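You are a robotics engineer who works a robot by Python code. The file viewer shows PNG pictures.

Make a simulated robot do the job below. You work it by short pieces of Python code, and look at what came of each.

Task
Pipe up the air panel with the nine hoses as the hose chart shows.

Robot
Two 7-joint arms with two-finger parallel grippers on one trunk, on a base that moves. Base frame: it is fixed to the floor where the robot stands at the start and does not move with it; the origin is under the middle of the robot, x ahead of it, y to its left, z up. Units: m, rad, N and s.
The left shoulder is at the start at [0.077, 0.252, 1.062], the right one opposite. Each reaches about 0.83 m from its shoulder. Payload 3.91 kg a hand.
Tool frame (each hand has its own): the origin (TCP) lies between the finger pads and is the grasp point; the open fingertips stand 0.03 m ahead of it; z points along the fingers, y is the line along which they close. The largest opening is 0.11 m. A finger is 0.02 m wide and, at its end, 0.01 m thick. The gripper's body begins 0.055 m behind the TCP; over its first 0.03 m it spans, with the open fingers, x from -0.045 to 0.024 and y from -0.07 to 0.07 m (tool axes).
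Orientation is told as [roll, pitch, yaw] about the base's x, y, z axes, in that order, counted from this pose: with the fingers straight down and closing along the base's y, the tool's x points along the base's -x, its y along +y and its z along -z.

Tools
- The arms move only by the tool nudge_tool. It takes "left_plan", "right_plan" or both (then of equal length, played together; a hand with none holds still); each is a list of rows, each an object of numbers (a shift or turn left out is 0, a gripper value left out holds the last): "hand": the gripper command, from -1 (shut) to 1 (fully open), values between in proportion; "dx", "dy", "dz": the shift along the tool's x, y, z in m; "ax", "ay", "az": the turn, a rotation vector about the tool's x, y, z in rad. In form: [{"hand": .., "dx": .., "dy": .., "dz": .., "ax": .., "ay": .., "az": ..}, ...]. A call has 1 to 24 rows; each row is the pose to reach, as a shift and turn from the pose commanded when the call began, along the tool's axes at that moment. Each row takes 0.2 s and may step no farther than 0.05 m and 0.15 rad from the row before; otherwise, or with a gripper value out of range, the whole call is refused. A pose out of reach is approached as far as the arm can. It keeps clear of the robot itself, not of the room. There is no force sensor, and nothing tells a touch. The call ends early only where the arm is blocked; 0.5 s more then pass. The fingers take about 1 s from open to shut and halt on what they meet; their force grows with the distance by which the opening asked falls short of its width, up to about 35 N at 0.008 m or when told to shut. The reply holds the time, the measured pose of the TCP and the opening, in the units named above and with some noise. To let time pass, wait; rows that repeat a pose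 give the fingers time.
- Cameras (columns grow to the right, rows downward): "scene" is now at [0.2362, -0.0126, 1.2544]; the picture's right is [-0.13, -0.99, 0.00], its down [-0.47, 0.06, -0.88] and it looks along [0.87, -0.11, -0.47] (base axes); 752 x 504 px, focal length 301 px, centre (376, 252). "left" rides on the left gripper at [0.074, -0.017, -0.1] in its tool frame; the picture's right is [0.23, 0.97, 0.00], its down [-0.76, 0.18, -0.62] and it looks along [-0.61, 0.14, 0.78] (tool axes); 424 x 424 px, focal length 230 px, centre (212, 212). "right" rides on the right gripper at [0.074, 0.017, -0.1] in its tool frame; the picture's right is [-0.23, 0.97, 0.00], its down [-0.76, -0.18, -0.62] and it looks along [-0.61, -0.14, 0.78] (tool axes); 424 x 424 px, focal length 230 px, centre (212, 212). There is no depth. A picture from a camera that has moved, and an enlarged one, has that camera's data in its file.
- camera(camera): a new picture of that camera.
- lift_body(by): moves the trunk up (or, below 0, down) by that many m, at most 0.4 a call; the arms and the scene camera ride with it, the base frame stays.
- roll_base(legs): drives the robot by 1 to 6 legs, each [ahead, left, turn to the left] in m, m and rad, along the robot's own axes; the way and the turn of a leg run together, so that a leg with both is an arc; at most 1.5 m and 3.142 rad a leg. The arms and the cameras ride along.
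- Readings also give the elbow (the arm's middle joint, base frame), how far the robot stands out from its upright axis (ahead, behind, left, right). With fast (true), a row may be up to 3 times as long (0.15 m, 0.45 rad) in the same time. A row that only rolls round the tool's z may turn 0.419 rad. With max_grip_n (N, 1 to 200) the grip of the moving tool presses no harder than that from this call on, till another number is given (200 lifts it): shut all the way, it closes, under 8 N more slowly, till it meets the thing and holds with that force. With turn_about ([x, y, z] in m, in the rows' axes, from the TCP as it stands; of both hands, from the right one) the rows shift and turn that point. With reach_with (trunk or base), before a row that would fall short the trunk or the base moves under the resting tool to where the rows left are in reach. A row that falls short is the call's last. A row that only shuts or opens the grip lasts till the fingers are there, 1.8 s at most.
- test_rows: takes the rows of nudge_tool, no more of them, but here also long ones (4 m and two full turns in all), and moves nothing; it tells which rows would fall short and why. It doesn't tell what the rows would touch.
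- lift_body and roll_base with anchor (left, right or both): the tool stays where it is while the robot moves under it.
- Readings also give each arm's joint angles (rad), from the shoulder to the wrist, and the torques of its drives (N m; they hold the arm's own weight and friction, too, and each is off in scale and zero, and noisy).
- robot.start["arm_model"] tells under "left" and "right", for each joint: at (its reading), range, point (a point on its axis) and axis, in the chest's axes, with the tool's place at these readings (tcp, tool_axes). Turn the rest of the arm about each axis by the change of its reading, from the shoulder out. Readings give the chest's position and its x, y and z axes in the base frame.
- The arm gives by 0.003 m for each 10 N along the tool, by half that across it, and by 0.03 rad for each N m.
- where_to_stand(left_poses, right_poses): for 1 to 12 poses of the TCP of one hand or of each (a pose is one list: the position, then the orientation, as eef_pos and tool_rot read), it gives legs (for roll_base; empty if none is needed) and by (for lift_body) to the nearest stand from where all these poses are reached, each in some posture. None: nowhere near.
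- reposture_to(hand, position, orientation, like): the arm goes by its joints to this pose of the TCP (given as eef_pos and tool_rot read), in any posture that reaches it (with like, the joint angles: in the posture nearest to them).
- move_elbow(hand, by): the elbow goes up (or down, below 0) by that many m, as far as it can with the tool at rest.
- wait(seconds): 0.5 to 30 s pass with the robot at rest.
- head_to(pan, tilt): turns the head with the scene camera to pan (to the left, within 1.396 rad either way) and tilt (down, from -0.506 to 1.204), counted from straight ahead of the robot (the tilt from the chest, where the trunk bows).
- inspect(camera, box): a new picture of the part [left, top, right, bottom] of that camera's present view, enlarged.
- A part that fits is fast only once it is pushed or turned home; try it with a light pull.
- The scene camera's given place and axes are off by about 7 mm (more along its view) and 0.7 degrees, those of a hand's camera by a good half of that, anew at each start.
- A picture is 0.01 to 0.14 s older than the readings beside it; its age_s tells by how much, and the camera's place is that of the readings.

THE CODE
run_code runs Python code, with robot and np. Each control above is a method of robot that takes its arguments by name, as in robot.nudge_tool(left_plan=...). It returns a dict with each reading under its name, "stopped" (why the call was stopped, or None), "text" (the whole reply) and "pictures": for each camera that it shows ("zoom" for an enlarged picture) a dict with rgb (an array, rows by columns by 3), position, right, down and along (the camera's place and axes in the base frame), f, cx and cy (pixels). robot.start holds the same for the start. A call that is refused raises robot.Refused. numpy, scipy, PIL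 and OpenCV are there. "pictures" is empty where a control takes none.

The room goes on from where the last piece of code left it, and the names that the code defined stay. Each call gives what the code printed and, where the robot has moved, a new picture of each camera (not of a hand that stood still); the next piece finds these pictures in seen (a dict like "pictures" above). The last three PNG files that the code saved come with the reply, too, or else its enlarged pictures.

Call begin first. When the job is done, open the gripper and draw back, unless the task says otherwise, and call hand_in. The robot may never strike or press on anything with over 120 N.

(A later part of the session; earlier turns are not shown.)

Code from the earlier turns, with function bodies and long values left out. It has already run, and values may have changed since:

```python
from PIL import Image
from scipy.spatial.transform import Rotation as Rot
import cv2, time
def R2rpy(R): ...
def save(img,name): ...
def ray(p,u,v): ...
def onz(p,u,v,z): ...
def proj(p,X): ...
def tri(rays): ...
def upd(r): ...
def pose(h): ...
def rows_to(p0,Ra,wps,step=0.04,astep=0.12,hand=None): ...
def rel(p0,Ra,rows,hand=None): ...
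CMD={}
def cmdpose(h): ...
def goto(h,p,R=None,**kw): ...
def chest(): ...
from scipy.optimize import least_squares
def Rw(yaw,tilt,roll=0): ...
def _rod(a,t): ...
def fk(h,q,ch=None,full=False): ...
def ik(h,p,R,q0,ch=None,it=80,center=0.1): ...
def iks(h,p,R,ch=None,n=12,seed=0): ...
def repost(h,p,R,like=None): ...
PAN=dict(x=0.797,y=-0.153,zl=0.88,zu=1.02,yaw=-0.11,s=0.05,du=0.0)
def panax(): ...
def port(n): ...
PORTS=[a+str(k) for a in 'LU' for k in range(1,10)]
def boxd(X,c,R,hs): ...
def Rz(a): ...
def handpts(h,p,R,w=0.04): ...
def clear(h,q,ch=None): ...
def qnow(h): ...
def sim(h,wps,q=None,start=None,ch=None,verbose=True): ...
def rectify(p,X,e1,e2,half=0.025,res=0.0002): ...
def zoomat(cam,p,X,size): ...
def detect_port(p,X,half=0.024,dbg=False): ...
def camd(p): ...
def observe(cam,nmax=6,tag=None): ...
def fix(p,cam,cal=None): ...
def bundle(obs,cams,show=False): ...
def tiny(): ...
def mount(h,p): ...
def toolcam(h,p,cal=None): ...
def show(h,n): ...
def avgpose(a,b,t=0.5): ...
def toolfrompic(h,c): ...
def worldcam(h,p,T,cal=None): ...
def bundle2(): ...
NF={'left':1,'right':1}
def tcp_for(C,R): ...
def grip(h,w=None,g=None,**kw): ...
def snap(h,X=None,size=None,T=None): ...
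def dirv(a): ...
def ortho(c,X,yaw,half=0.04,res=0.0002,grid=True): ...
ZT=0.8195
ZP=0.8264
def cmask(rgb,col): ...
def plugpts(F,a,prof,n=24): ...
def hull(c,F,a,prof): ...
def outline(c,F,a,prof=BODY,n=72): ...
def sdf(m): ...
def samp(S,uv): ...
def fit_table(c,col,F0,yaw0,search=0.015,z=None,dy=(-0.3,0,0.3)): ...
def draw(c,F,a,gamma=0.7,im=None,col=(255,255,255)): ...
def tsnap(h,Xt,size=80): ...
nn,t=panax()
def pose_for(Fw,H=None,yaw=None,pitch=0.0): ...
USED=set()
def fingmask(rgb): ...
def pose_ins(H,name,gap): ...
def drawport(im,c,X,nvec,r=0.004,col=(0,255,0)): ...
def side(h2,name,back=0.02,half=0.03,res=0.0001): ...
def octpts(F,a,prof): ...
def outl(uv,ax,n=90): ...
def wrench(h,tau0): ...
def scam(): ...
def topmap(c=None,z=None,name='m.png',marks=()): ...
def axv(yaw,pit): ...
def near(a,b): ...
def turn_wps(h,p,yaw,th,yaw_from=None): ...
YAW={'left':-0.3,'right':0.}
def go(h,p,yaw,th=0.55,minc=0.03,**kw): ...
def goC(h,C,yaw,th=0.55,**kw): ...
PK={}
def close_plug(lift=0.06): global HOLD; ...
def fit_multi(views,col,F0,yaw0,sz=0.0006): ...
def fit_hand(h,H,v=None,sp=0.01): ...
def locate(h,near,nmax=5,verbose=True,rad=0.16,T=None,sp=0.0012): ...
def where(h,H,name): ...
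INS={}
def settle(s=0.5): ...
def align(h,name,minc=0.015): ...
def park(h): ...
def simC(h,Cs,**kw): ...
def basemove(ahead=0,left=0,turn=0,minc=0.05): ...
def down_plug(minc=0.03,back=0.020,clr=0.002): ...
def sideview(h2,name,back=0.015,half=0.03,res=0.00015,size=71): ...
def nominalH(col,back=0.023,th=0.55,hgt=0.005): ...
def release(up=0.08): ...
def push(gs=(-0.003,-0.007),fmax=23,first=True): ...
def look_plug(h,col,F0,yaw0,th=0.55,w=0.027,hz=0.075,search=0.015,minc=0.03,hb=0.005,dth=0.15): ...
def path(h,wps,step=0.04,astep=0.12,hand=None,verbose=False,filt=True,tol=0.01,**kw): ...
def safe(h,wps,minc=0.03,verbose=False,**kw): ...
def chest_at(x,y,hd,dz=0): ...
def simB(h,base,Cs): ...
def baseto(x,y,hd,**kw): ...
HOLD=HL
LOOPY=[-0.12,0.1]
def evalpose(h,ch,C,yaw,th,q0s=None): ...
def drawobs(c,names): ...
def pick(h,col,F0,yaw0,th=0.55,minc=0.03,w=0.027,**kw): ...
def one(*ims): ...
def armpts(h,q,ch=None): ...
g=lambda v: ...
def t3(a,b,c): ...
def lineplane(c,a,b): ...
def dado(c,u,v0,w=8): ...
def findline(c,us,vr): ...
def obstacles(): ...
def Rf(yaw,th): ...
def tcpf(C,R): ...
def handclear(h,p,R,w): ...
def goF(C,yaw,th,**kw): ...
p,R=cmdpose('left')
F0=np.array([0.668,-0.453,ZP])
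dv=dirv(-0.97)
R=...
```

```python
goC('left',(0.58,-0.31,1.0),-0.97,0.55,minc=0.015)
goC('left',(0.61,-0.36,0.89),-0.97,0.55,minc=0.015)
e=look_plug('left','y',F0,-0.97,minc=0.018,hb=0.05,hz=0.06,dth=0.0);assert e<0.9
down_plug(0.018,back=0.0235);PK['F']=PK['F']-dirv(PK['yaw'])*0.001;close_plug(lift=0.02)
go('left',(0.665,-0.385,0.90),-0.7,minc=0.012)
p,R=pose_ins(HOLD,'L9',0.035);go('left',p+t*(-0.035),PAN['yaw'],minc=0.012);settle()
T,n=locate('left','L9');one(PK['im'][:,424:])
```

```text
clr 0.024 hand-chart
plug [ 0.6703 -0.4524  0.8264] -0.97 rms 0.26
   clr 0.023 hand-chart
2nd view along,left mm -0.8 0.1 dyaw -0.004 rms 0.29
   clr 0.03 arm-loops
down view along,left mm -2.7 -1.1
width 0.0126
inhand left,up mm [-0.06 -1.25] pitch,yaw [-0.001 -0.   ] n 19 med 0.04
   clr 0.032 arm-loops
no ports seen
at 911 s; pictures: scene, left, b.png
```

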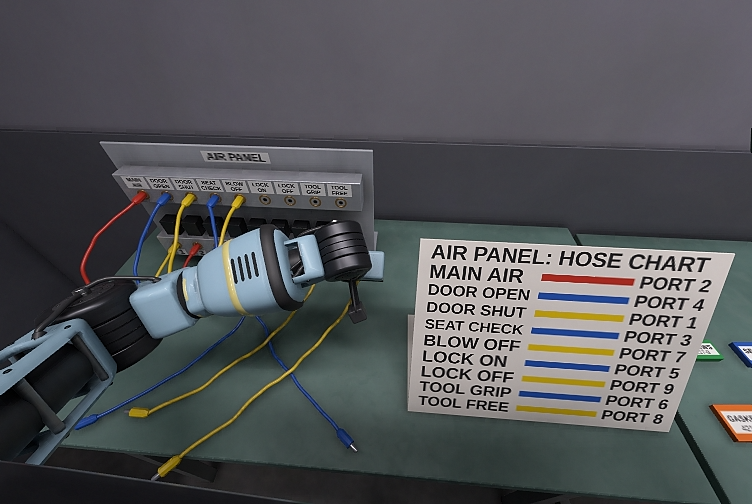

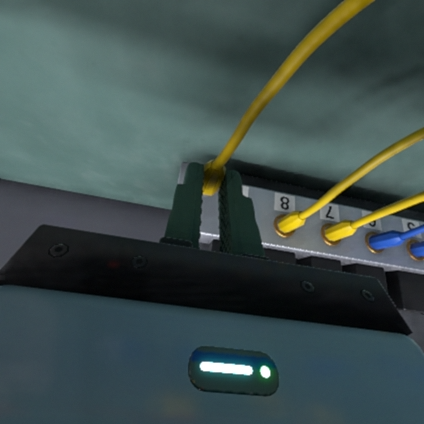

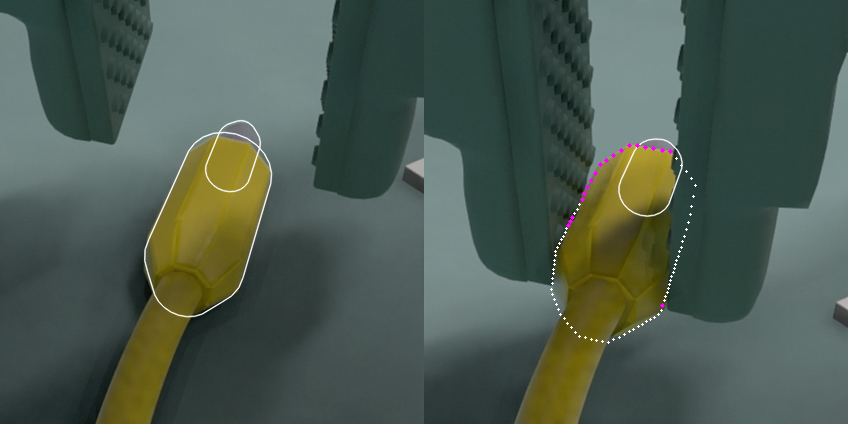

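```python
TPL={}
def gray(im): return cv2.GaussianBlur(im.astype(np.float32).mean(2),(0,0),1.0)
def make_tpl(h,key,X,T,hw=0.009,hh=0.008):
    z=snap(h,X,71,T=T);im,g=rectify(z,X,-t,np.array([0,0,-1.]),0.02,0.0002);n=len(g)//2;a,b=int(hw/0.0002),int(hh/0.0002)
    TPL[key]=(X,gray(im)[n-b:n+b+1,n-a:n+a+1]);return im
def find_tpl(h,key,c,T):
    X,tp=TPL[key];u,v=proj(c,X)
    if not(20<u<404 and 20<v<262):return None
    zr=zoomat(h,c,X,80);z=worldcam(h,zr,T);half=0.007+max(tp.shape)*0.0001
    im,g=rectify(z,X,-t,np.array([0,0,-1.]),half,0.0002);m=cv2.matchTemplate(gray(im),tp,cv2.TM_CCOEFF_NORMED)
    i,j=np.unravel_index(m.argmax(),m.shape)
    if m[i,j]<0.8:return None
    Y=X+g[j+tp.shape[1]//2]*(-t)+g[i+tp.shape[0]//2]*np.array([0,0,-1.]);return X,camd(zr),proj(z,Y)
def locate(h,near,nmax=5,verbose=True,rad=0.16,T=None,sp=0.0012):
    T=cmdpose(h) if T is None else T
    c=snap(h,T=T);c0=[];names=[]
    for n in sorted(PORTS,key=lambda n:np.linalg.norm(port(n)-port(near))):
        if n in USED or np.linalg.norm(port(n)-port(near))>rad+0.1:continue
        u,v=proj(c,port(n))
        if not(12<u<412 and 12<v<260):continue
        if detect_port(c,port(n),0.017) is None: continue
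        dist=np.linalg.norm(port(n)-c['position']);zr=zoomat(h,c,port(n),int(max(71,0.05*230/dist)))
        d=detect_port(worldcam(h,zr,T),port(n),0.017)
        if d is not None and 0.0076<d[3]<0.0087:c0.append((port(n),camd(zr),d[0]));names.append(n)
        if len(c0)>=nmax:break
    if len(c0)<3:
        for k in TPL:
            if np.linalg.norm(TPL[k][0]-port(near))<0.13:
                o=find_tpl(h,k,c,T)
                if o is not None:c0.append(o);names.append(k)
    if not c0: print('no ports seen');return T,0
    def TT(x):return T[0]+x[:3],T[1]@Rot.from_rotvec(x[3:]).as_matrix()
    def res(x):
        out=[]
        for X,z,uv in c0:
            cc=worldcam(h,z,TT(x));out+=list((proj(cc,X)-uv)/cc['f']/0.001)
        return np.r_[out,x[:3]/sp,x[3:]/0.003]
    s=least_squares(res,np.zeros(6),x_scale=0.001,loss='soft_l1')
    if verbose:print('locate',names,'d',(s.x[:3]*1e3).round(2),s.x[3:].round(4),'res',np.abs(s.fun[:-6]).max().round(1))
    return TT(s.x),len(c0)
p,R=pose_ins(HOLD,'L9',0.025);go('left',p+t*(-0.06),PAN['yaw'],minc=0.012);settle()
T,n=locate('left','L9');assert n
CMD['left']=T
ims=[make_tpl('left','lab'+k[1],port(k)-[0,0,0.021],T) for k in('L9','L8','L7')]
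save(np.hstack(ims),'a.png')
```

```text
clr 0.03 hand-chart
locate ['L9'] d [-0.03  0.48  0.29] [-0.0003 -0.0001 -0.0001] res 0.1
at 912 s; pictures: scene, left, a.png
```

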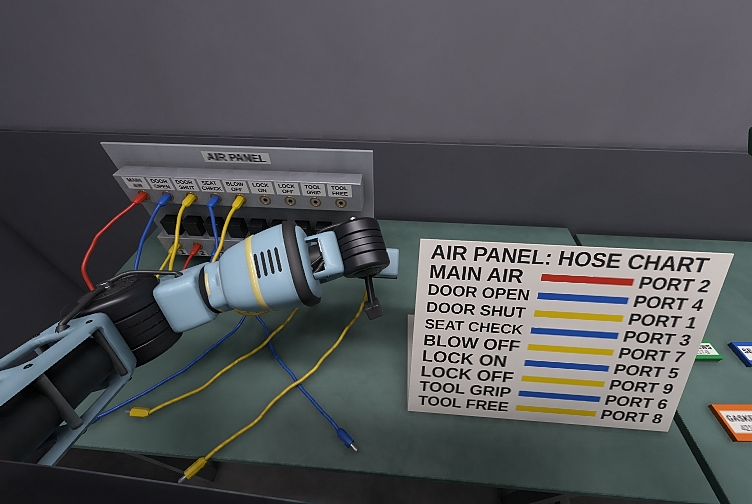

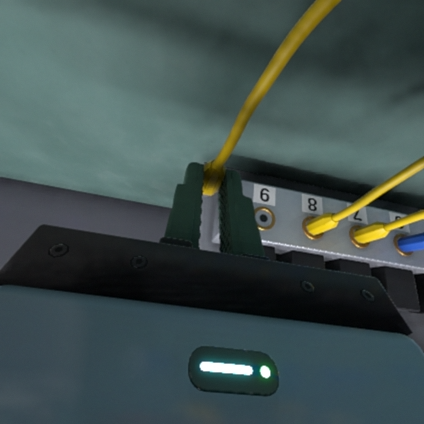

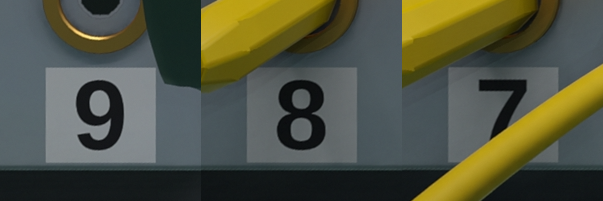

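```python
TPL.pop('lab7')
for k in('L9','L8'): make_tpl('left','lab'+k[1],port(k)-[0,0,0.023],T)
align('left','L9',minc=0.01);one(INS['im'])
```

```text
clr 0.035 arm-loops
inhand left,up mm [-0.76  0.1 ] pitch,yaw [-0.003 -0.003] n 26 med 0.15
locate ['lab8'] d [-0.12  0.42 -0.01] [-0.0002  0.0001 -0.0001] res 0.1
locate ['lab8'] d [ 0.13 -0.98 -0.21] [0.0004 0.     0.0001] res 0.1
at 916 s; pictures: scene, left, b.png
```

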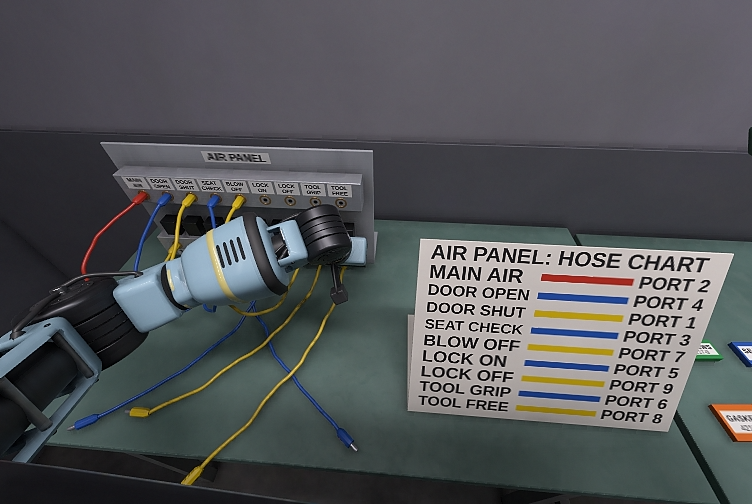

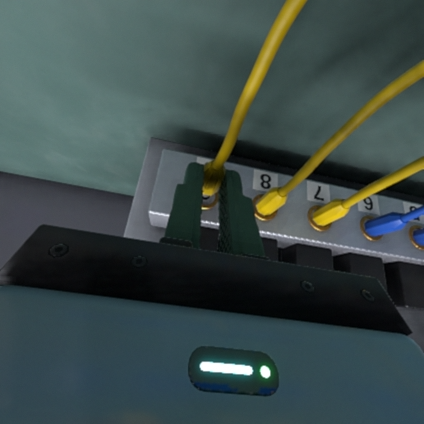

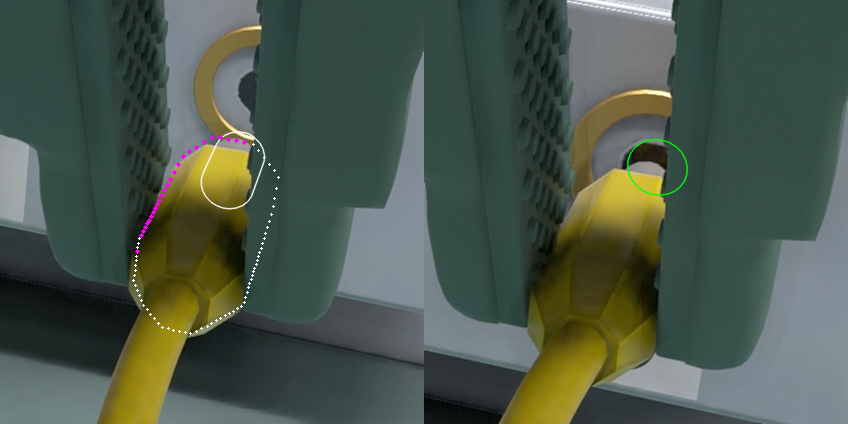

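```python
H=dict(INS['H']);up=np.cross(H['a'],[0,1.,0]);up*=-np.sign(up[2]);H['F']=H['F']-up*0.0012+np.array([0,0.0002,0]);INS['H']=H
path('left',[pose_ins(H,'L9',0.0015)],step=0.01,filt=False);settle();print(where('left',H,'L9'))
push();release(up=0.16);one(np.array(Image.open('b.png'))[:,-424:])
go('left',(0.62,-0.2,1.22),-0.3,0.6,minc=0.02);go('left',(0.54,0.0,1.24),-0.4,0.6,minc=0.02)
baseto(0.08,-0.08,-0.1);upd(robot.head_to(pan=-0.1,tilt=0.85))
c=topmap()
```

```text
[14.0027 -0.4337  0.1053]
entering: force [4.1 0.3 3.4] F back,left,up [ 4.7 -0.1 -0.4]
push forces [12.5, 14.1, 12.6, 14.2, 18.8, 23.5] F [-1.8 -0.4 -0.3]
pull 0.0045 force [-6.4  0.3  2.6] F [-1.5 -0.4 -0.2]
no ports seen
base [0.0818, -0.0779, -0.1] None [] [(0.3128018277295004, 'arm-table2'), (0.3286953455728494, 'arm-chart')]
at 944 s; pictures: scene, right, left, b.png, m.png
```

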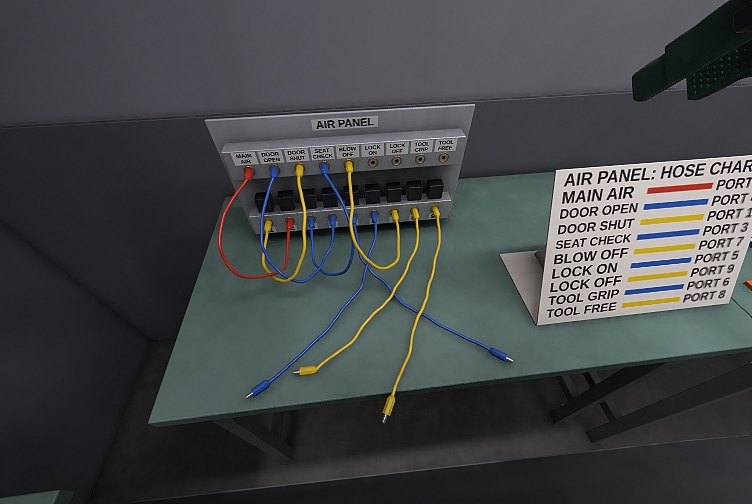

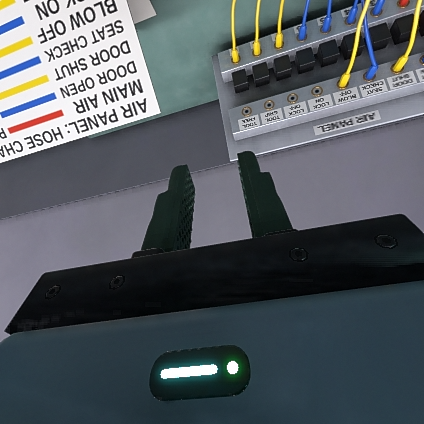

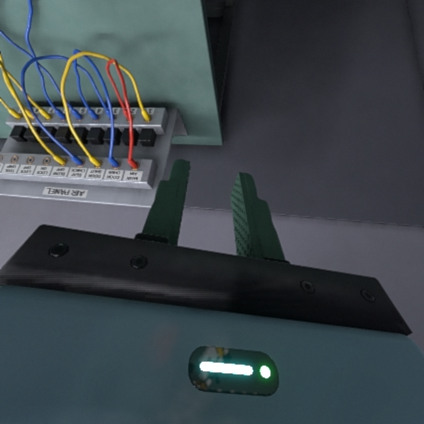

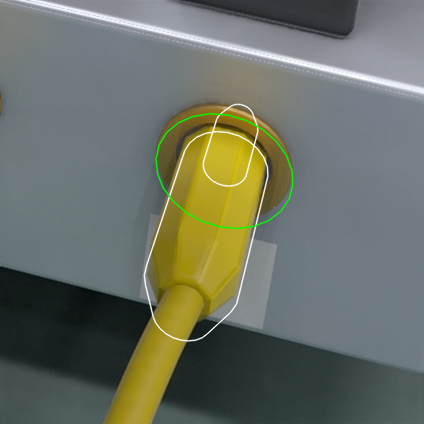

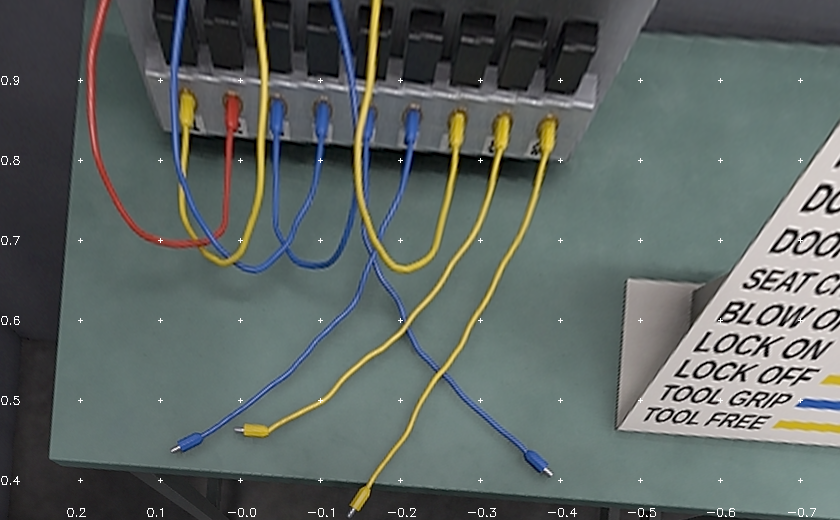

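```python
LOOPY[0]=-0.22
go('right',(0.45,-0.36,1.22),0.0,0.55)
baseto(0.11,-0.03,-0.1)
go('right',(0.52,-0.2,1.12),0.7,0.5)
pick('right','y',(0.464,-0.005),1.55,minc=0.02)
go('right',(0.49,-0.08,1.02),1.2,minc=0.02)
go('right',(0.56,-0.25,1.1),0.5,minc=0.02)
go('right',(0.66,-0.345,1.09),-0.07,minc=0.02)
align('right','U9',minc=0.01);one(PK['im'][:,-424:],INS['im'])
```

```text
base [0.1137, -0.0292, -0.1] None [] [(0.3112843178496164, 'arm-table2'), (0.2609603417308626, 'hand-chart')]
plug [ 0.4618 -0.0068  0.8264] 1.506 rms 0.24
2nd view along,left mm 5.2 -0.9 dyaw -0.001 rms 0.26
Traceback (most recent call last):
  File "code108", line 6, in <module>
    pick('right','y',(0.464,-0.005),1.55,minc=0.02)
    ~~~~^^^^^^^^^^^^^^^^^^^^^^^^^^^^^^^^^^^^^^^^^^^
  File "code76", line 6, in pick
    down_plug(minc,back=0.0225+b);PK['F']=PK['F']-dirv(PK['yaw'])*b;close_plug()
    ~~~~~~~~~^^^^^^^^^^^^^^^^^^^^
  File "code42", line 10, in down_plug
    if abs(al)>0.005 or abs(lat)>0.004: save(PK['im'],'a.png');raise RuntimeError('odd plug')
                                                               ^^^^^^^^^^^^^^^^^^^^^^^^^^^^^^
RuntimeError: odd plug
at 953 s; pictures: scene, right, left, a.png
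```

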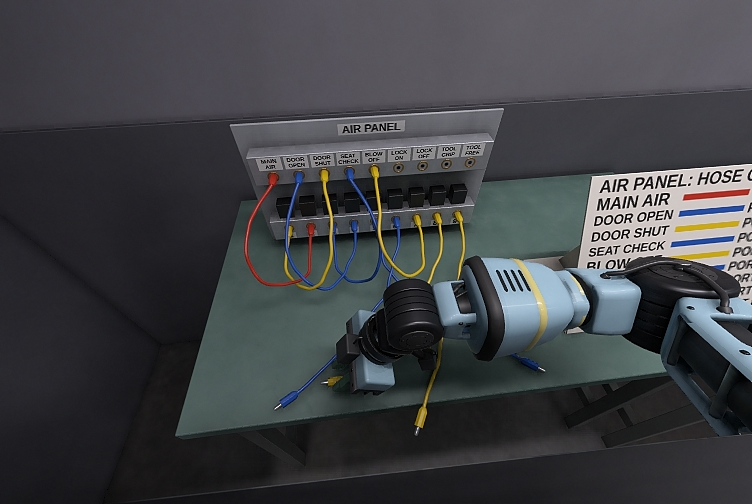

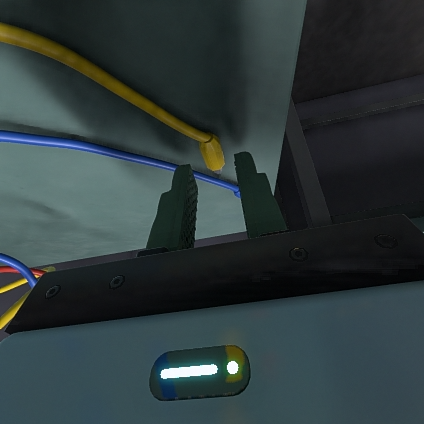

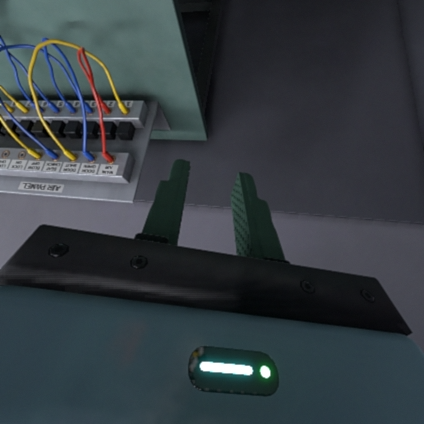

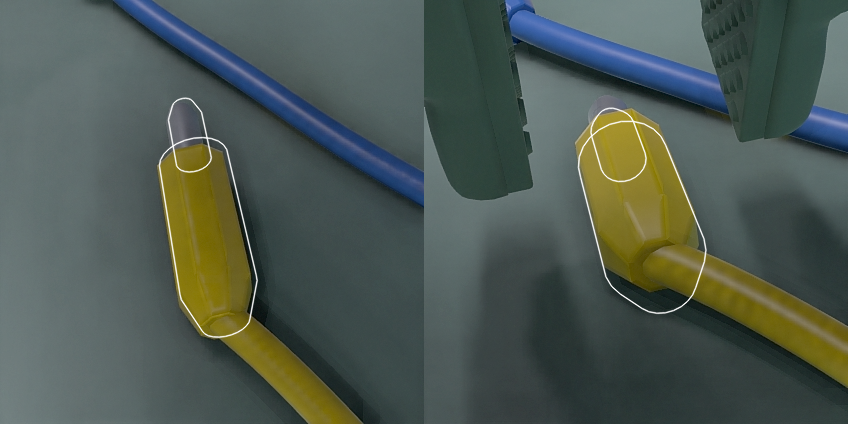

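```python
print((pose('right')[0]-cmdpose('right')[0])*1e3,NF)
F=PK['F'];yw=PK['yaw'];Vs=[]
for yy,th,hz in((yw,0.55,0.03),(yw+0.9,0.5,0.04),(yw-0.8,0.35,0.05)):
    goC('right',F-dirv(yw)*0.012-dirv(yy)*0.02+[0,0,hz],yy,th,minc=0.02);settle();print((pose('right')[0]-cmdpose('right')[0])*1e3)
    Vs.append(snap('right',F-dirv(yw)*0.012,90))
def fit5(views,col,F0,yaw0):
    Ss=[sdf(cmask(c['rgb'],col)) for c in views];sc=[np.linalg.norm(F0-c['position'])/c['f']*1e3 for c in views]
    def res(x):
        out=[]
        for i,(c,S,s) in enumerate(zip(views,Ss,sc)):
            o,k=outline(c,x[:3]+x[5+3*i:8+3*i],axv(x[3],x[4]));out.append(samp(S,o[k])*s/0.8)
        return np.concatenate(out+[x[5:]/0.0004])
    o=least_squares(res,np.r_[F0,yaw0,0,np.zeros(3*len(views))],x_scale=[.002,.002,.002,.1,.1]+[.001]*3*len(views),loss='soft_l1',f_scale=0.5,max_nfev=60)
    return o.x
x=fit5(Vs,'y',F,yw);print(x[:5],x[5:]*1e3)
one(*[draw(v,x[:3]+x[5+3*i:8+3*i],axv(x[3],x[4]))[::-1,::-1] for i,v in enumerate(Vs)])
```

```text
[ 0.8154 -1.8769 -1.452 ] {'left': 14, 'right': 4}
[ 0.0679 -1.0062 -0.8821]
[-1.5899 -0.2503  0.1152]
[-1.7883  1.1877 -0.3636]
[ 0.4637 -0.0043  0.8257  1.5076 -0.0232] [-0.3208  1.5729  0.391   0.021  -0.1194 -0.6317  0.2198 -0.1096  0.0128]
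at 961 s; pictures: scene, right, b.png
```

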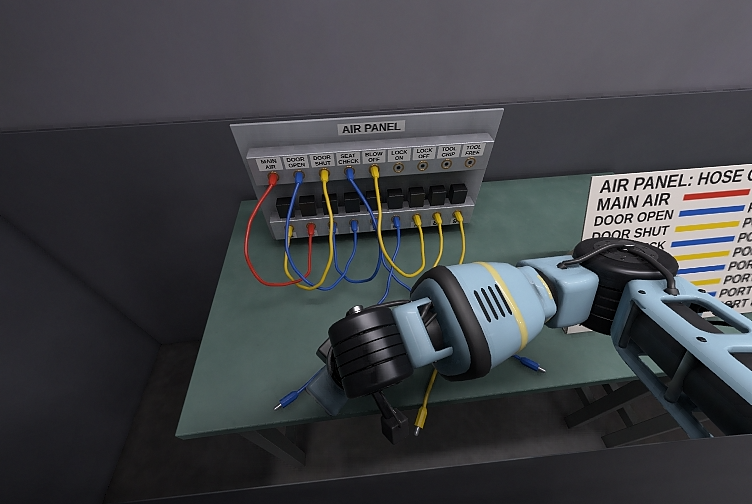

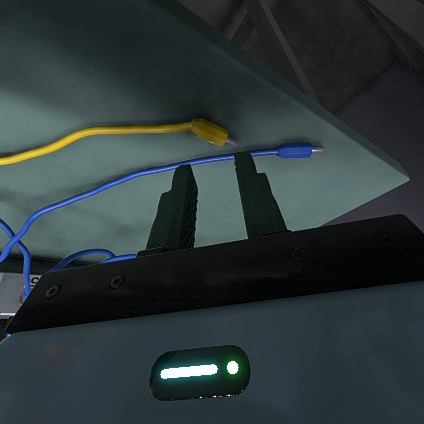

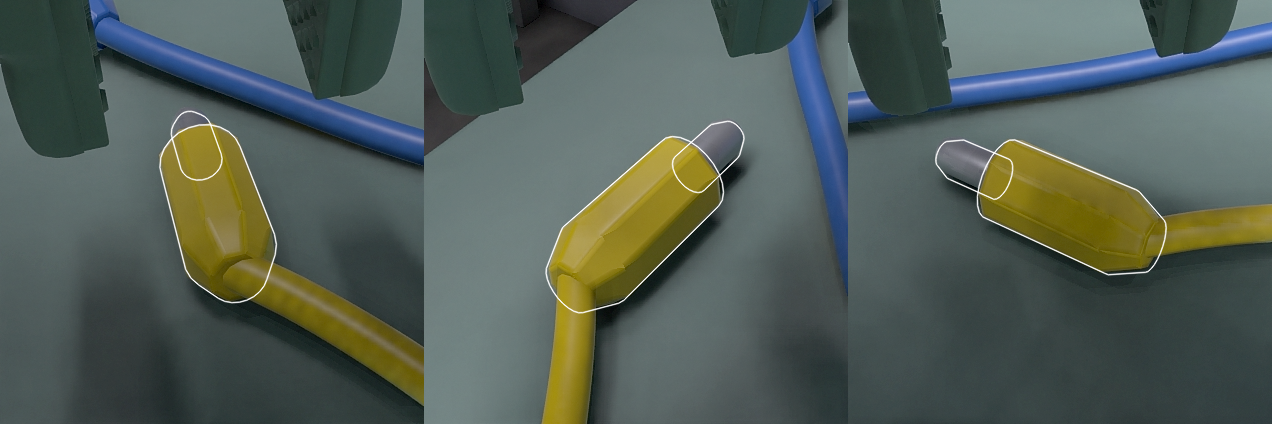

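```python
PK.update(F=np.array([0.4637,-0.0043,ZP]),yaw=1.508,v=Vs[2])
goC('right',PK['F']-dirv(1.508)*0.0225+[0,0,0.04],1.508,0.55,minc=0.02)
down_plug(0.02,back=0.0225);close_plug()
go('right',(0.49,-0.08,1.02),1.2,minc=0.02)
go('right',(0.56,-0.25,1.1),0.5,minc=0.02)
go('right',(0.66,-0.345,1.09),-0.07,minc=0.02)
align('right','U9',minc=0.01);one(PK['im'][:,-424:],INS['im'])
```

```text
2nd view along,left mm -0.2 0.1 dyaw -0.011 rms 0.34
down view along,left mm 1.3 -1.3
width 0.0125
inhand left,up mm [0.23 0.33] pitch,yaw [-0.  0.] n 27 med 0.04
inhand left,up mm [0.49 0.27] pitch,yaw [ 0.003 -0.001] n 30 med 0.11
locate ['U8', 'U7'] d [-0.1  -1.11  0.33] [-0.0003 -0.0001  0.0007] res 0.3
locate ['U8', 'U7'] d [-0.31  1.24 -0.35] [-0.0004  0.0002 -0.    ] res 0.2
at 977 s; pictures: scene, right, b.png
```

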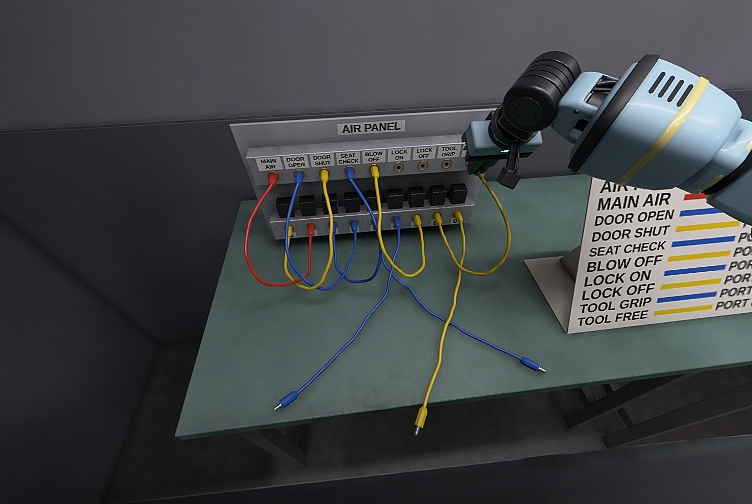

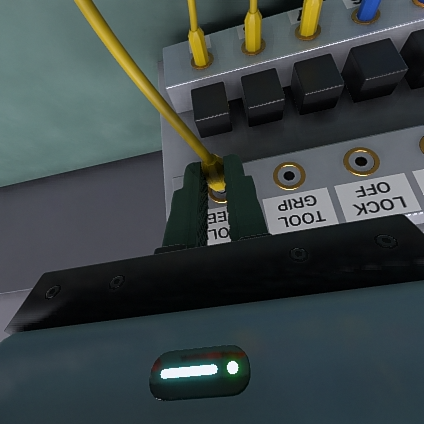

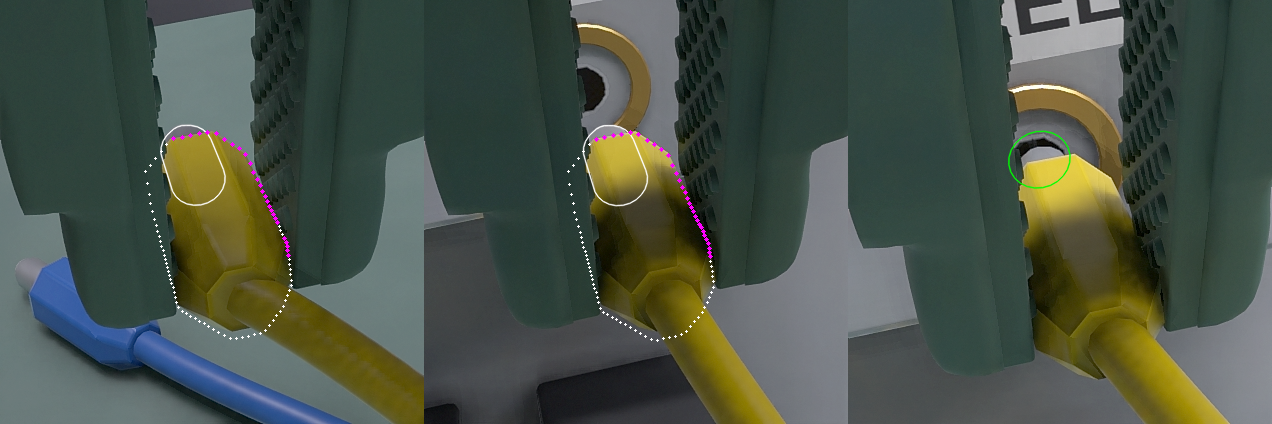

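```python
def refine():
    h,name,H=INS['h'],INS['name'],INS['H']
    for i in range(2):
        T,n=locate(h,name,verbose=False)
        if not n:return
        p,R=pose_ins(H,name,0.0015);d=(T[0]+T[1]@H['F'])-(p+R@H['F']);print('offset left,up mm',(d@t*1e3).round(2),(d[2]*1e3).round(2))
        if np.hypot(d@t,d[2])<0.0006:return
        pc,Rc=cmdpose(h);CMD[h]=(pc+0.7*d,Rc);path(h,[(p,R)],filt=False);settle()
refine();push();release();imA=np.array(Image.open('b.png'))[:,-424:]
go('right',(0.70,-0.25,1.09),-0.07,0.75);grip('right',0.1);settle();T,n=locate('right','U7')
ims=[make_tpl('right','lab'+k,port(k)+[0,0,0.026],T,hw=0.016,hh=0.009) for k in('U5','U6','U7','U8')]
save(np.hstack(ims),'c.png');one(imA)
grip('right',0.026)
go('right',(0.55,-0.25,1.1),-0.4,0.3)
goC('right',(0.44,-0.2,ZT+0.07),-0.5,0.0);settle()
v=snap('right');save(ortho(v,(0.44,-0.2,0.8227),0,half=0.1,res=0.0005),'d.png')
```

```text
offset left,up mm -0.67 0.46
offset left,up mm -0.49 0.31
entering: force [ 2.9 -1.1  0.8] F back,left,up [ 5.9 -0.  -0.2]
push forces [12.6, 14.8, 11.2, 16.2, 21.2, 24.0] F [-0.6  0.1  0.1]
pull 0.0045 force [-9.8 -0.8  0.9] F [-0.9  0.2 -0.4]
locate ['U7', 'U8', 'U6'] d [ 0.11 -0.96  0.2 ] [ 0.0005 -0.0002  0.0001] res 0.1
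at 1002 s; pictures: scene, right, c.png, b.png, d.png
```

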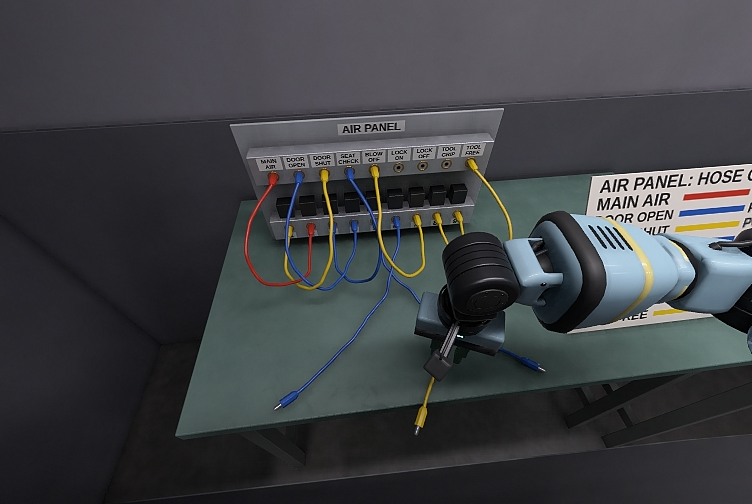

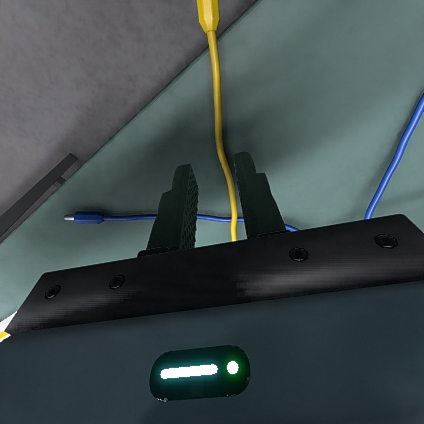

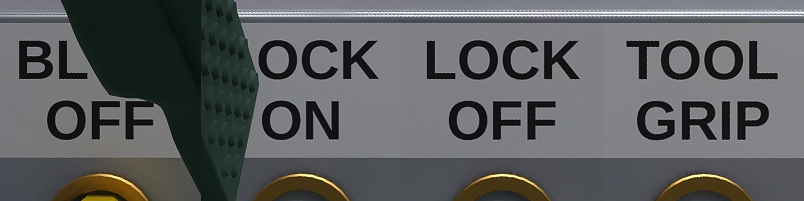

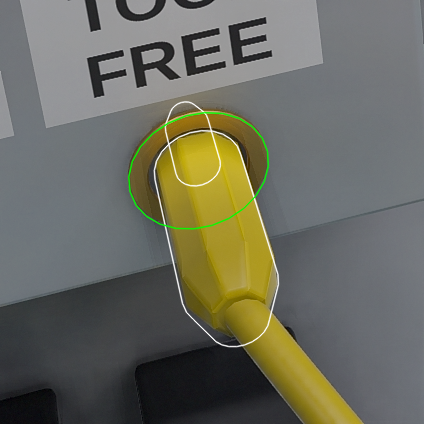

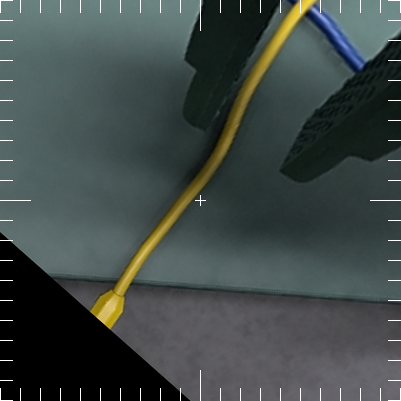

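```python
TPL.pop('labU5');TPL.pop('labU6');LOOPY[0]=-0.38
G=np.array([0.4375,-0.191,ZT+0.0315])
go('right',G+[0,0,0.02],-0.65,0.0);go('right',G,-0.65,0.0,step=0.01,filt=False)
r=grip('right',0.002);r=grip('right',0.002);print(r['right_gripper_width'])
go('right',G+[0.01,0,0.06],-0.65,0.0,step=0.02)
go('right',(0.495,-0.155,ZT+0.085),-1.1,0.0,step=0.02,minc=0.02)
go('right',(0.495,-0.155,ZT+0.035),-1.1,0.0,step=0.02,minc=0.02)
grip('right',0.026)
go('right',(0.48,-0.16,ZT+0.18),-1.1,0.0,minc=0.02)
go('right',(0.5,-0.33,1.2),0,0.5)
c=topmap()
```

```text
0.0049
at 1014 s; pictures: scene, right, m.png
```

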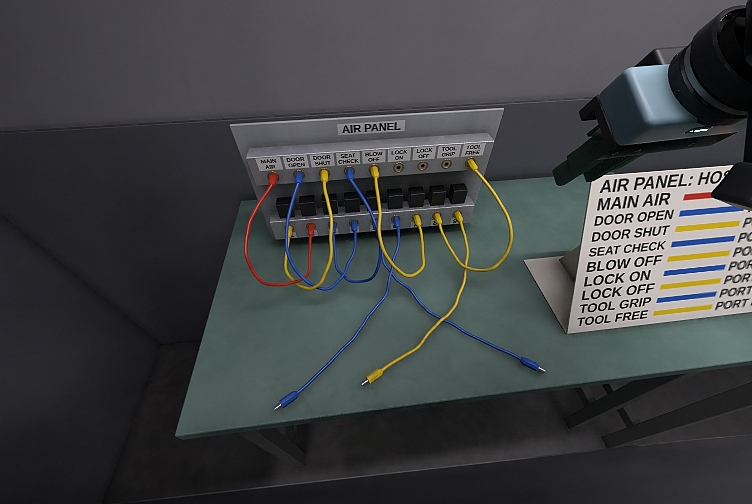

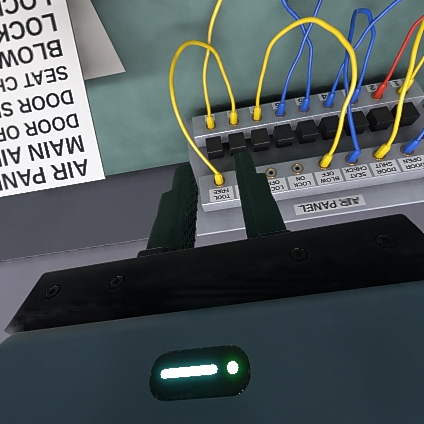

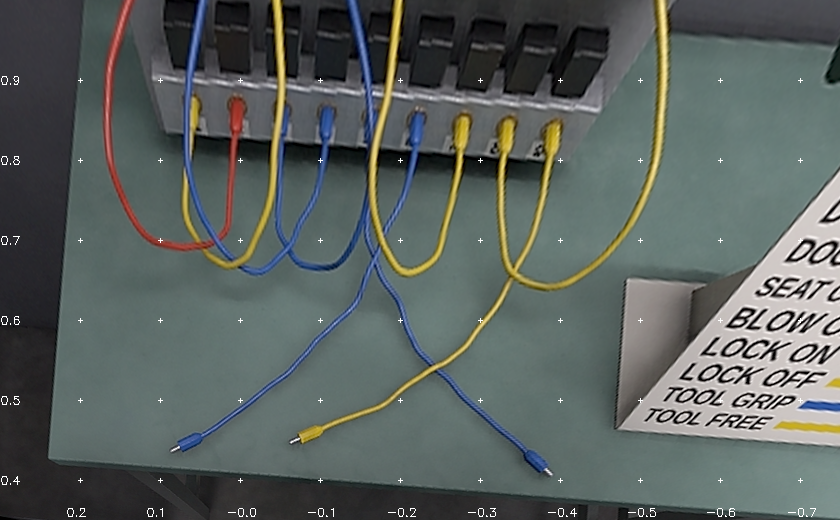

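```python
go('right',(0.48,-0.15,1.08),1.2,0.45,minc=0.02)
pick('right','y',(0.452,-0.075),1.95,minc=0.015)
go('right',(0.47,-0.1,1.02),1.4,minc=0.02)
go('right',(0.55,-0.2,1.11),0.6,minc=0.02)
go('right',(0.66,-0.25,1.10),-0.07,minc=0.02)
align('right','U7',minc=0.0);refine();one(PK['im'][:,-424:],INS['im'])
```

```text
plug [ 0.4528 -0.0734  0.8264] 1.976 rms 0.16
2nd view along,left mm 0.8 -0.9 dyaw 0.001 rms 0.18
down view along,left mm 0.2 -0.1
width 0.0126
inhand left,up mm [ 0.06 -0.09] pitch,yaw [-0.  0.] n 28 med 0.07
inhand left,up mm [ 0.3  -0.31] pitch,yaw [ 0. -0.] n 30 med 0.09
locate ['U6'] d [0.36 0.46 1.5 ] [-0.0004 -0.0004  0.0001] res 0.1
locate ['U8', 'U6'] d [-0.21 -1.47 -0.57] [-0.      0.0002  0.0007] res 0.2
offset left,up mm 0.64 -0.61
offset left,up mm 0.59 0.3
at 1034 s; pictures: scene, right, b.png
```

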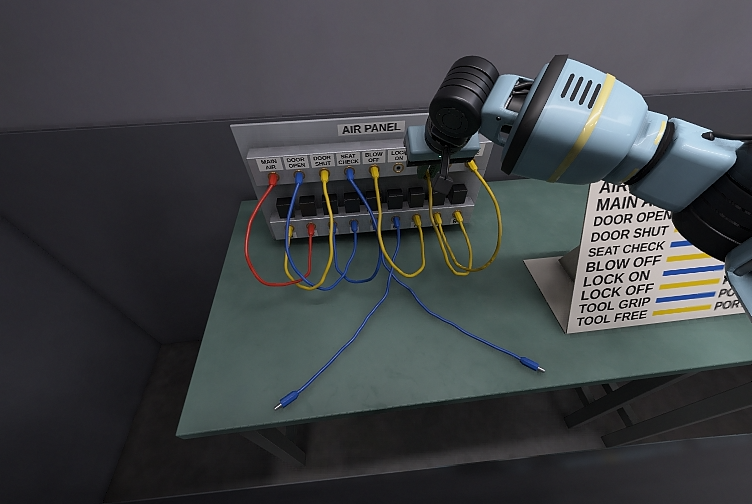

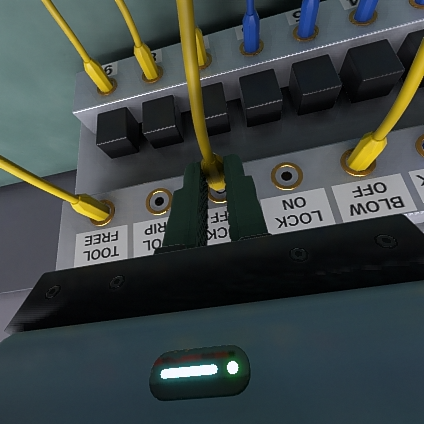

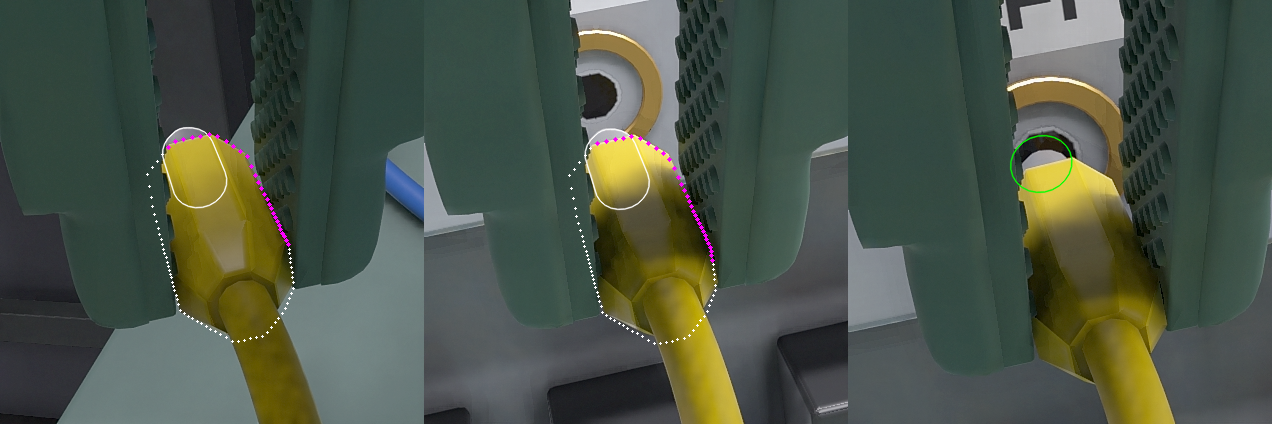

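```python
T,n=locate('right','U7')
ims=[make_tpl('right','lab'+k,port(k)+[0,0,0.025],T,hw=0.014,hh=0.008) for k in('U5','U6')]
push();release();imA=np.array(Image.open('b.png'))[:,-424:]
go('right',(0.55,-0.15,1.15),0.6,0.5,minc=0.02)
go('right',(0.48,0.0,1.05),1.6,0.45,minc=0.02)
pick('right','b',(0.443,0.075),2.05,minc=0.015)
go('right',(0.47,0.0,1.02),1.4,minc=0.02)
go('right',(0.53,-0.16,1.10),0.6,minc=0.02)
go('right',(0.65,-0.29,1.10),-0.07,minc=0.02)
align('right','U8',minc=0.0);refine();one(imA,INS['im']);save(np.hstack(ims),'c.png')
```

```text
locate ['U8', 'U6'] d [0.32 0.67 0.26] [-0.0007 -0.0001  0.0006] res 0.2
entering: force [ 5.7 -0.3 -0.6] F back,left,up [ 8.1 -0.  -0.5]
push forces [12.1, 14.0, 11.7, 14.4, 18.6, 24.2] F [-1.3  0.2 -0.5]
pull 0.003 force [-7.3 -0.7  0.6] F [-1.2  0.2 -0.6]
plug [0.4432 0.0752 0.8264] 2.034 rms 0.23
2nd view along,left mm 1.6 -0.0 dyaw -0.010 rms 0.17
down view along,left mm 1.9 -0.1
width 0.0126
inhand left,up mm [-0.03  0.99] pitch,yaw [ 0.001 -0.   ] n 16 med 0.04
inhand left,up mm [0.14 0.7 ] pitch,yaw [0.001 0.001] n 29 med 0.06
locate ['U6', 'labU7', 'labU6'] d [ 1.47 -1.23 -0.68] [0.0003 0.0001 0.0016] res 0.5
locate ['U6', 'labU7', 'labU6'] d [0.16 0.74 0.45] [-0.0014 -0.0005  0.0011] res 0.7
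offset left,up mm 0.79 -0.94
offset left,up mm -0.35 -0.11
at 1071 s; pictures: scene, right, b.png, c.png
```

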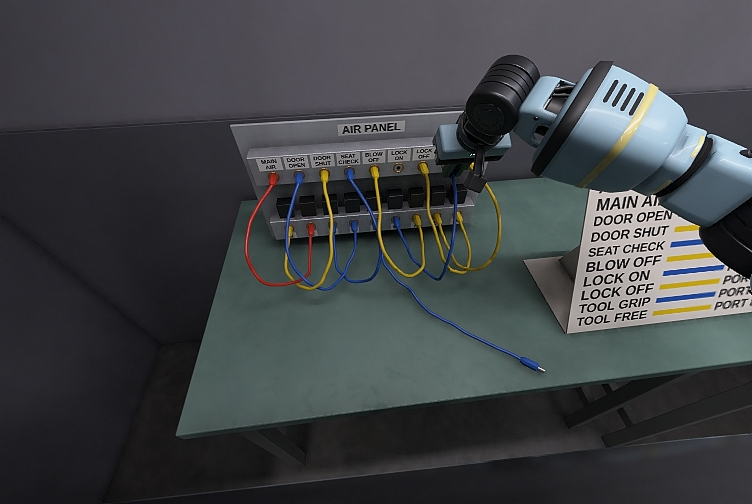

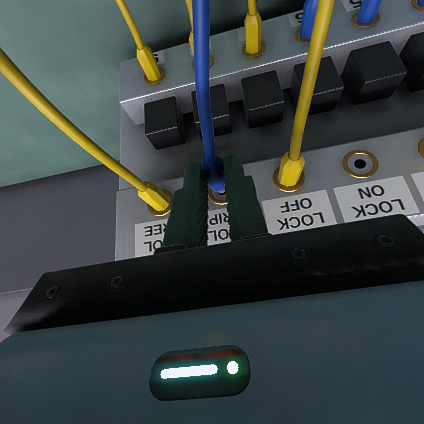

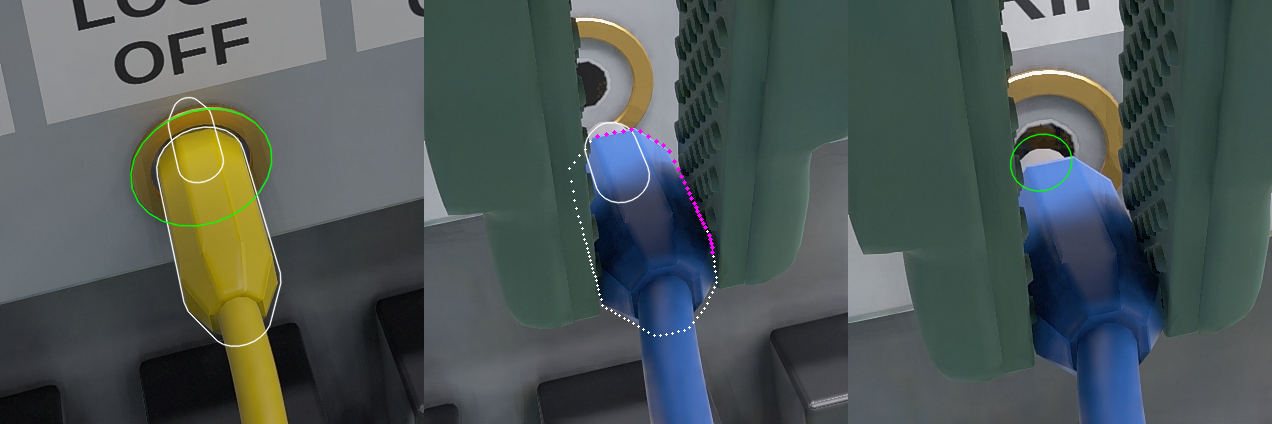

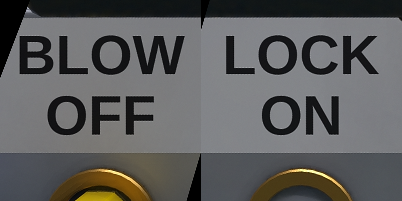

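```python
push();release();imA=np.array(Image.open('b.png'))[:,-424:]
go('right',(0.58,-0.33,1.24),-0.1,0.6,minc=0.02);go('right',(0.47,-0.42,1.29),-0.2,0.6)
baseto(0.09,-0.27,-0.1)
go('left',(0.52,-0.12,1.16),-1.1,0.5,minc=0.02)
go('left',(0.45,-0.32,1.03),-2.0,0.45,minc=0.02)
pick('left','b',(0.415,-0.378),-2.35,minc=0.015)
go('left',(0.46,-0.36,1.0),-1.7,minc=0.02)
go('left',(0.54,-0.29,1.1),-0.8,minc=0.02)
go('left',(0.66,-0.2,1.10),-0.07,minc=0.02)
align('left','U6',minc=0.0);one(imA,PK['im'][:,-424:],INS['im'])
```

```text
entering: force [ 5.2 -0.   1.5] F back,left,up [ 9.  -0.4 -0.1]
push forces [9.0, 11.5, 14.3, 11.6, 16.3, 21.8, 27.5] F [-0.9 -0.2 -0. ]
pull 0.003 force [-10.3   0.    4.1] F [-0.8  0.  -0.5]
base [0.0826, -0.2707, -0.103] None [] [(0.3252186863359346, 'arm-table2'), (0.3082688626613381, 'hand-chart')]
plug [ 0.4162 -0.3795  0.8264] -2.307 rms 0.22
2nd view along,left mm 1.1 0.1 dyaw 0.007 rms 0.21
down view along,left mm 0.0 -1.0
width 0.0128
inhand left,up mm [0.05 0.59] pitch,yaw [0.    0.001] n 33 med 0.14
inhand left,up mm [-0.37  0.51] pitch,yaw [-0. -0.] n 30 med 0.09
locate ['labU7', 'labU8'] d [-0.02 -0.46 -0.12] [-0.0007  0.      0.0008] res 0.4
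locate ['labU7', 'labU8'] d [ 0.12  0.67 -0.52] [-0.0011  0.0001  0.0007] res 0.4
at 1116 s; pictures: scene, right, left, b.png
```

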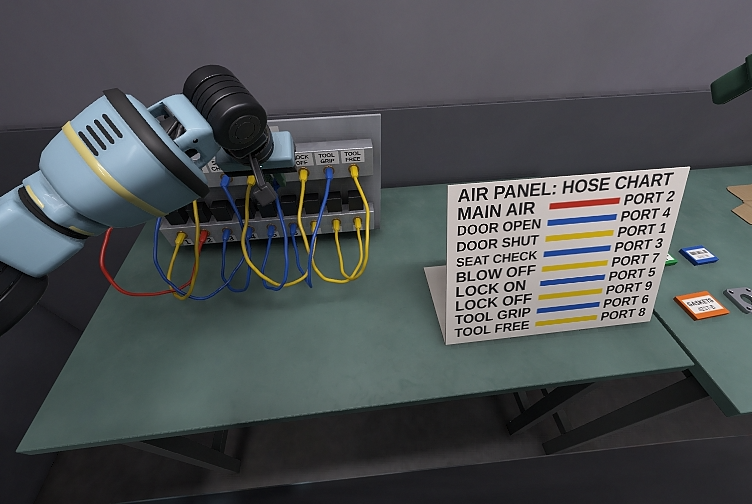

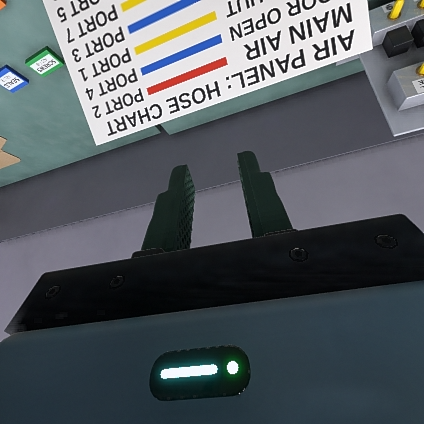

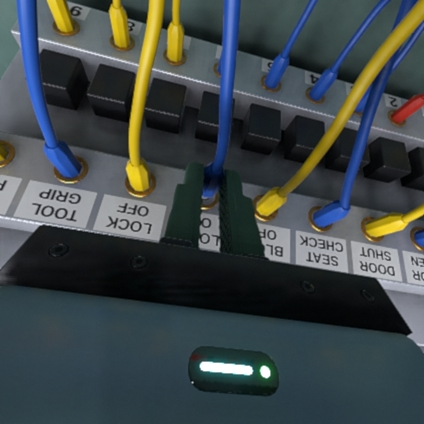

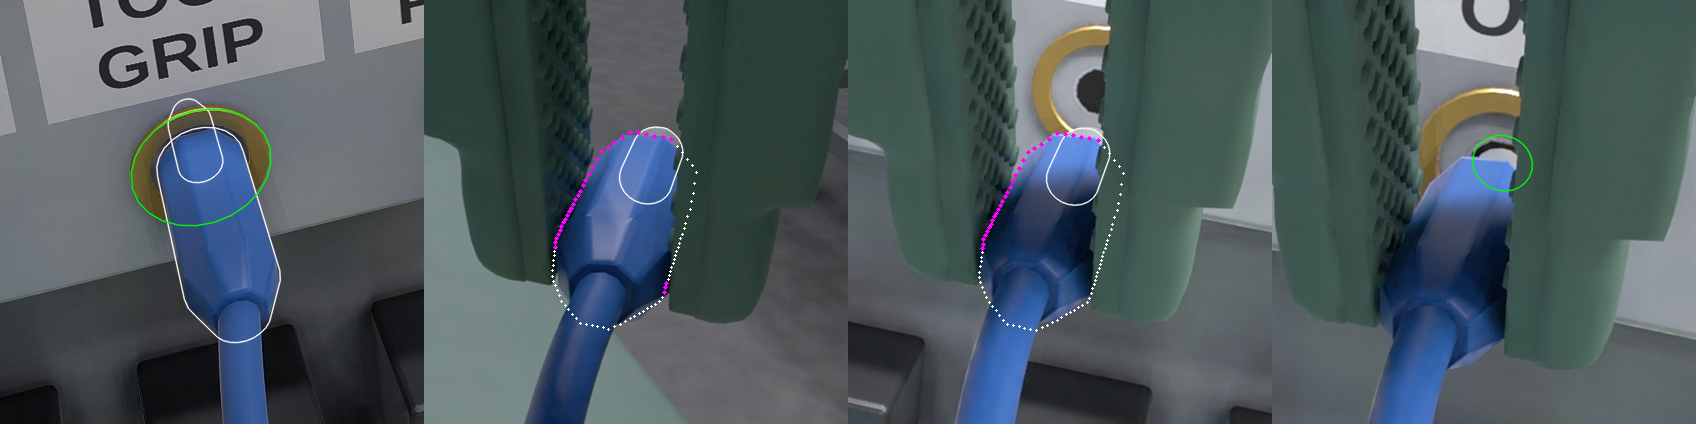

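```python
refine();push();release();imA=np.array(Image.open('b.png'))[:,-424:]
go('left',(0.62,-0.05,1.24),-0.2,0.6,minc=0.02);go('left',(0.52,0.1,1.26),-0.4,0.6,minc=0.02)
baseto(0.16,-0.1,-0.1)
upd(robot.head_to(pan=-0.05,tilt=0.65))
c=scam();u0,v0=proj(c,port('U5')+[-0.05,0,-0.08])
z=robot.inspect(camera='scene',box=[int(u0-190),int(v0-125),int(u0+190),int(v0+130)])['pictures']['zoom'];save(z['rgb'],'c.png');one(imA)
```

```text
offset left,up mm -0.16 1.12
offset left,up mm -0.12 0.13
entering: force [ 3.  -2.5  0.9] F back,left,up [ 7.  -0.   0.2]
push forces [11.9, 11.9, 10.9, 12.7, 21.2, 23.3] F [-1.2 -0.2  0.1]
pull 0.003 force [-6.8  1.5  0.5] F [-0.3  0.2  0.2]
base [0.1624, -0.0981, -0.096] None [] [(0.3157763115903174, 'arm-table2'), (0.27888271855370367, 'hand-chart')]
at 1143 s; pictures: scene, right, left, c.png, b.png
```

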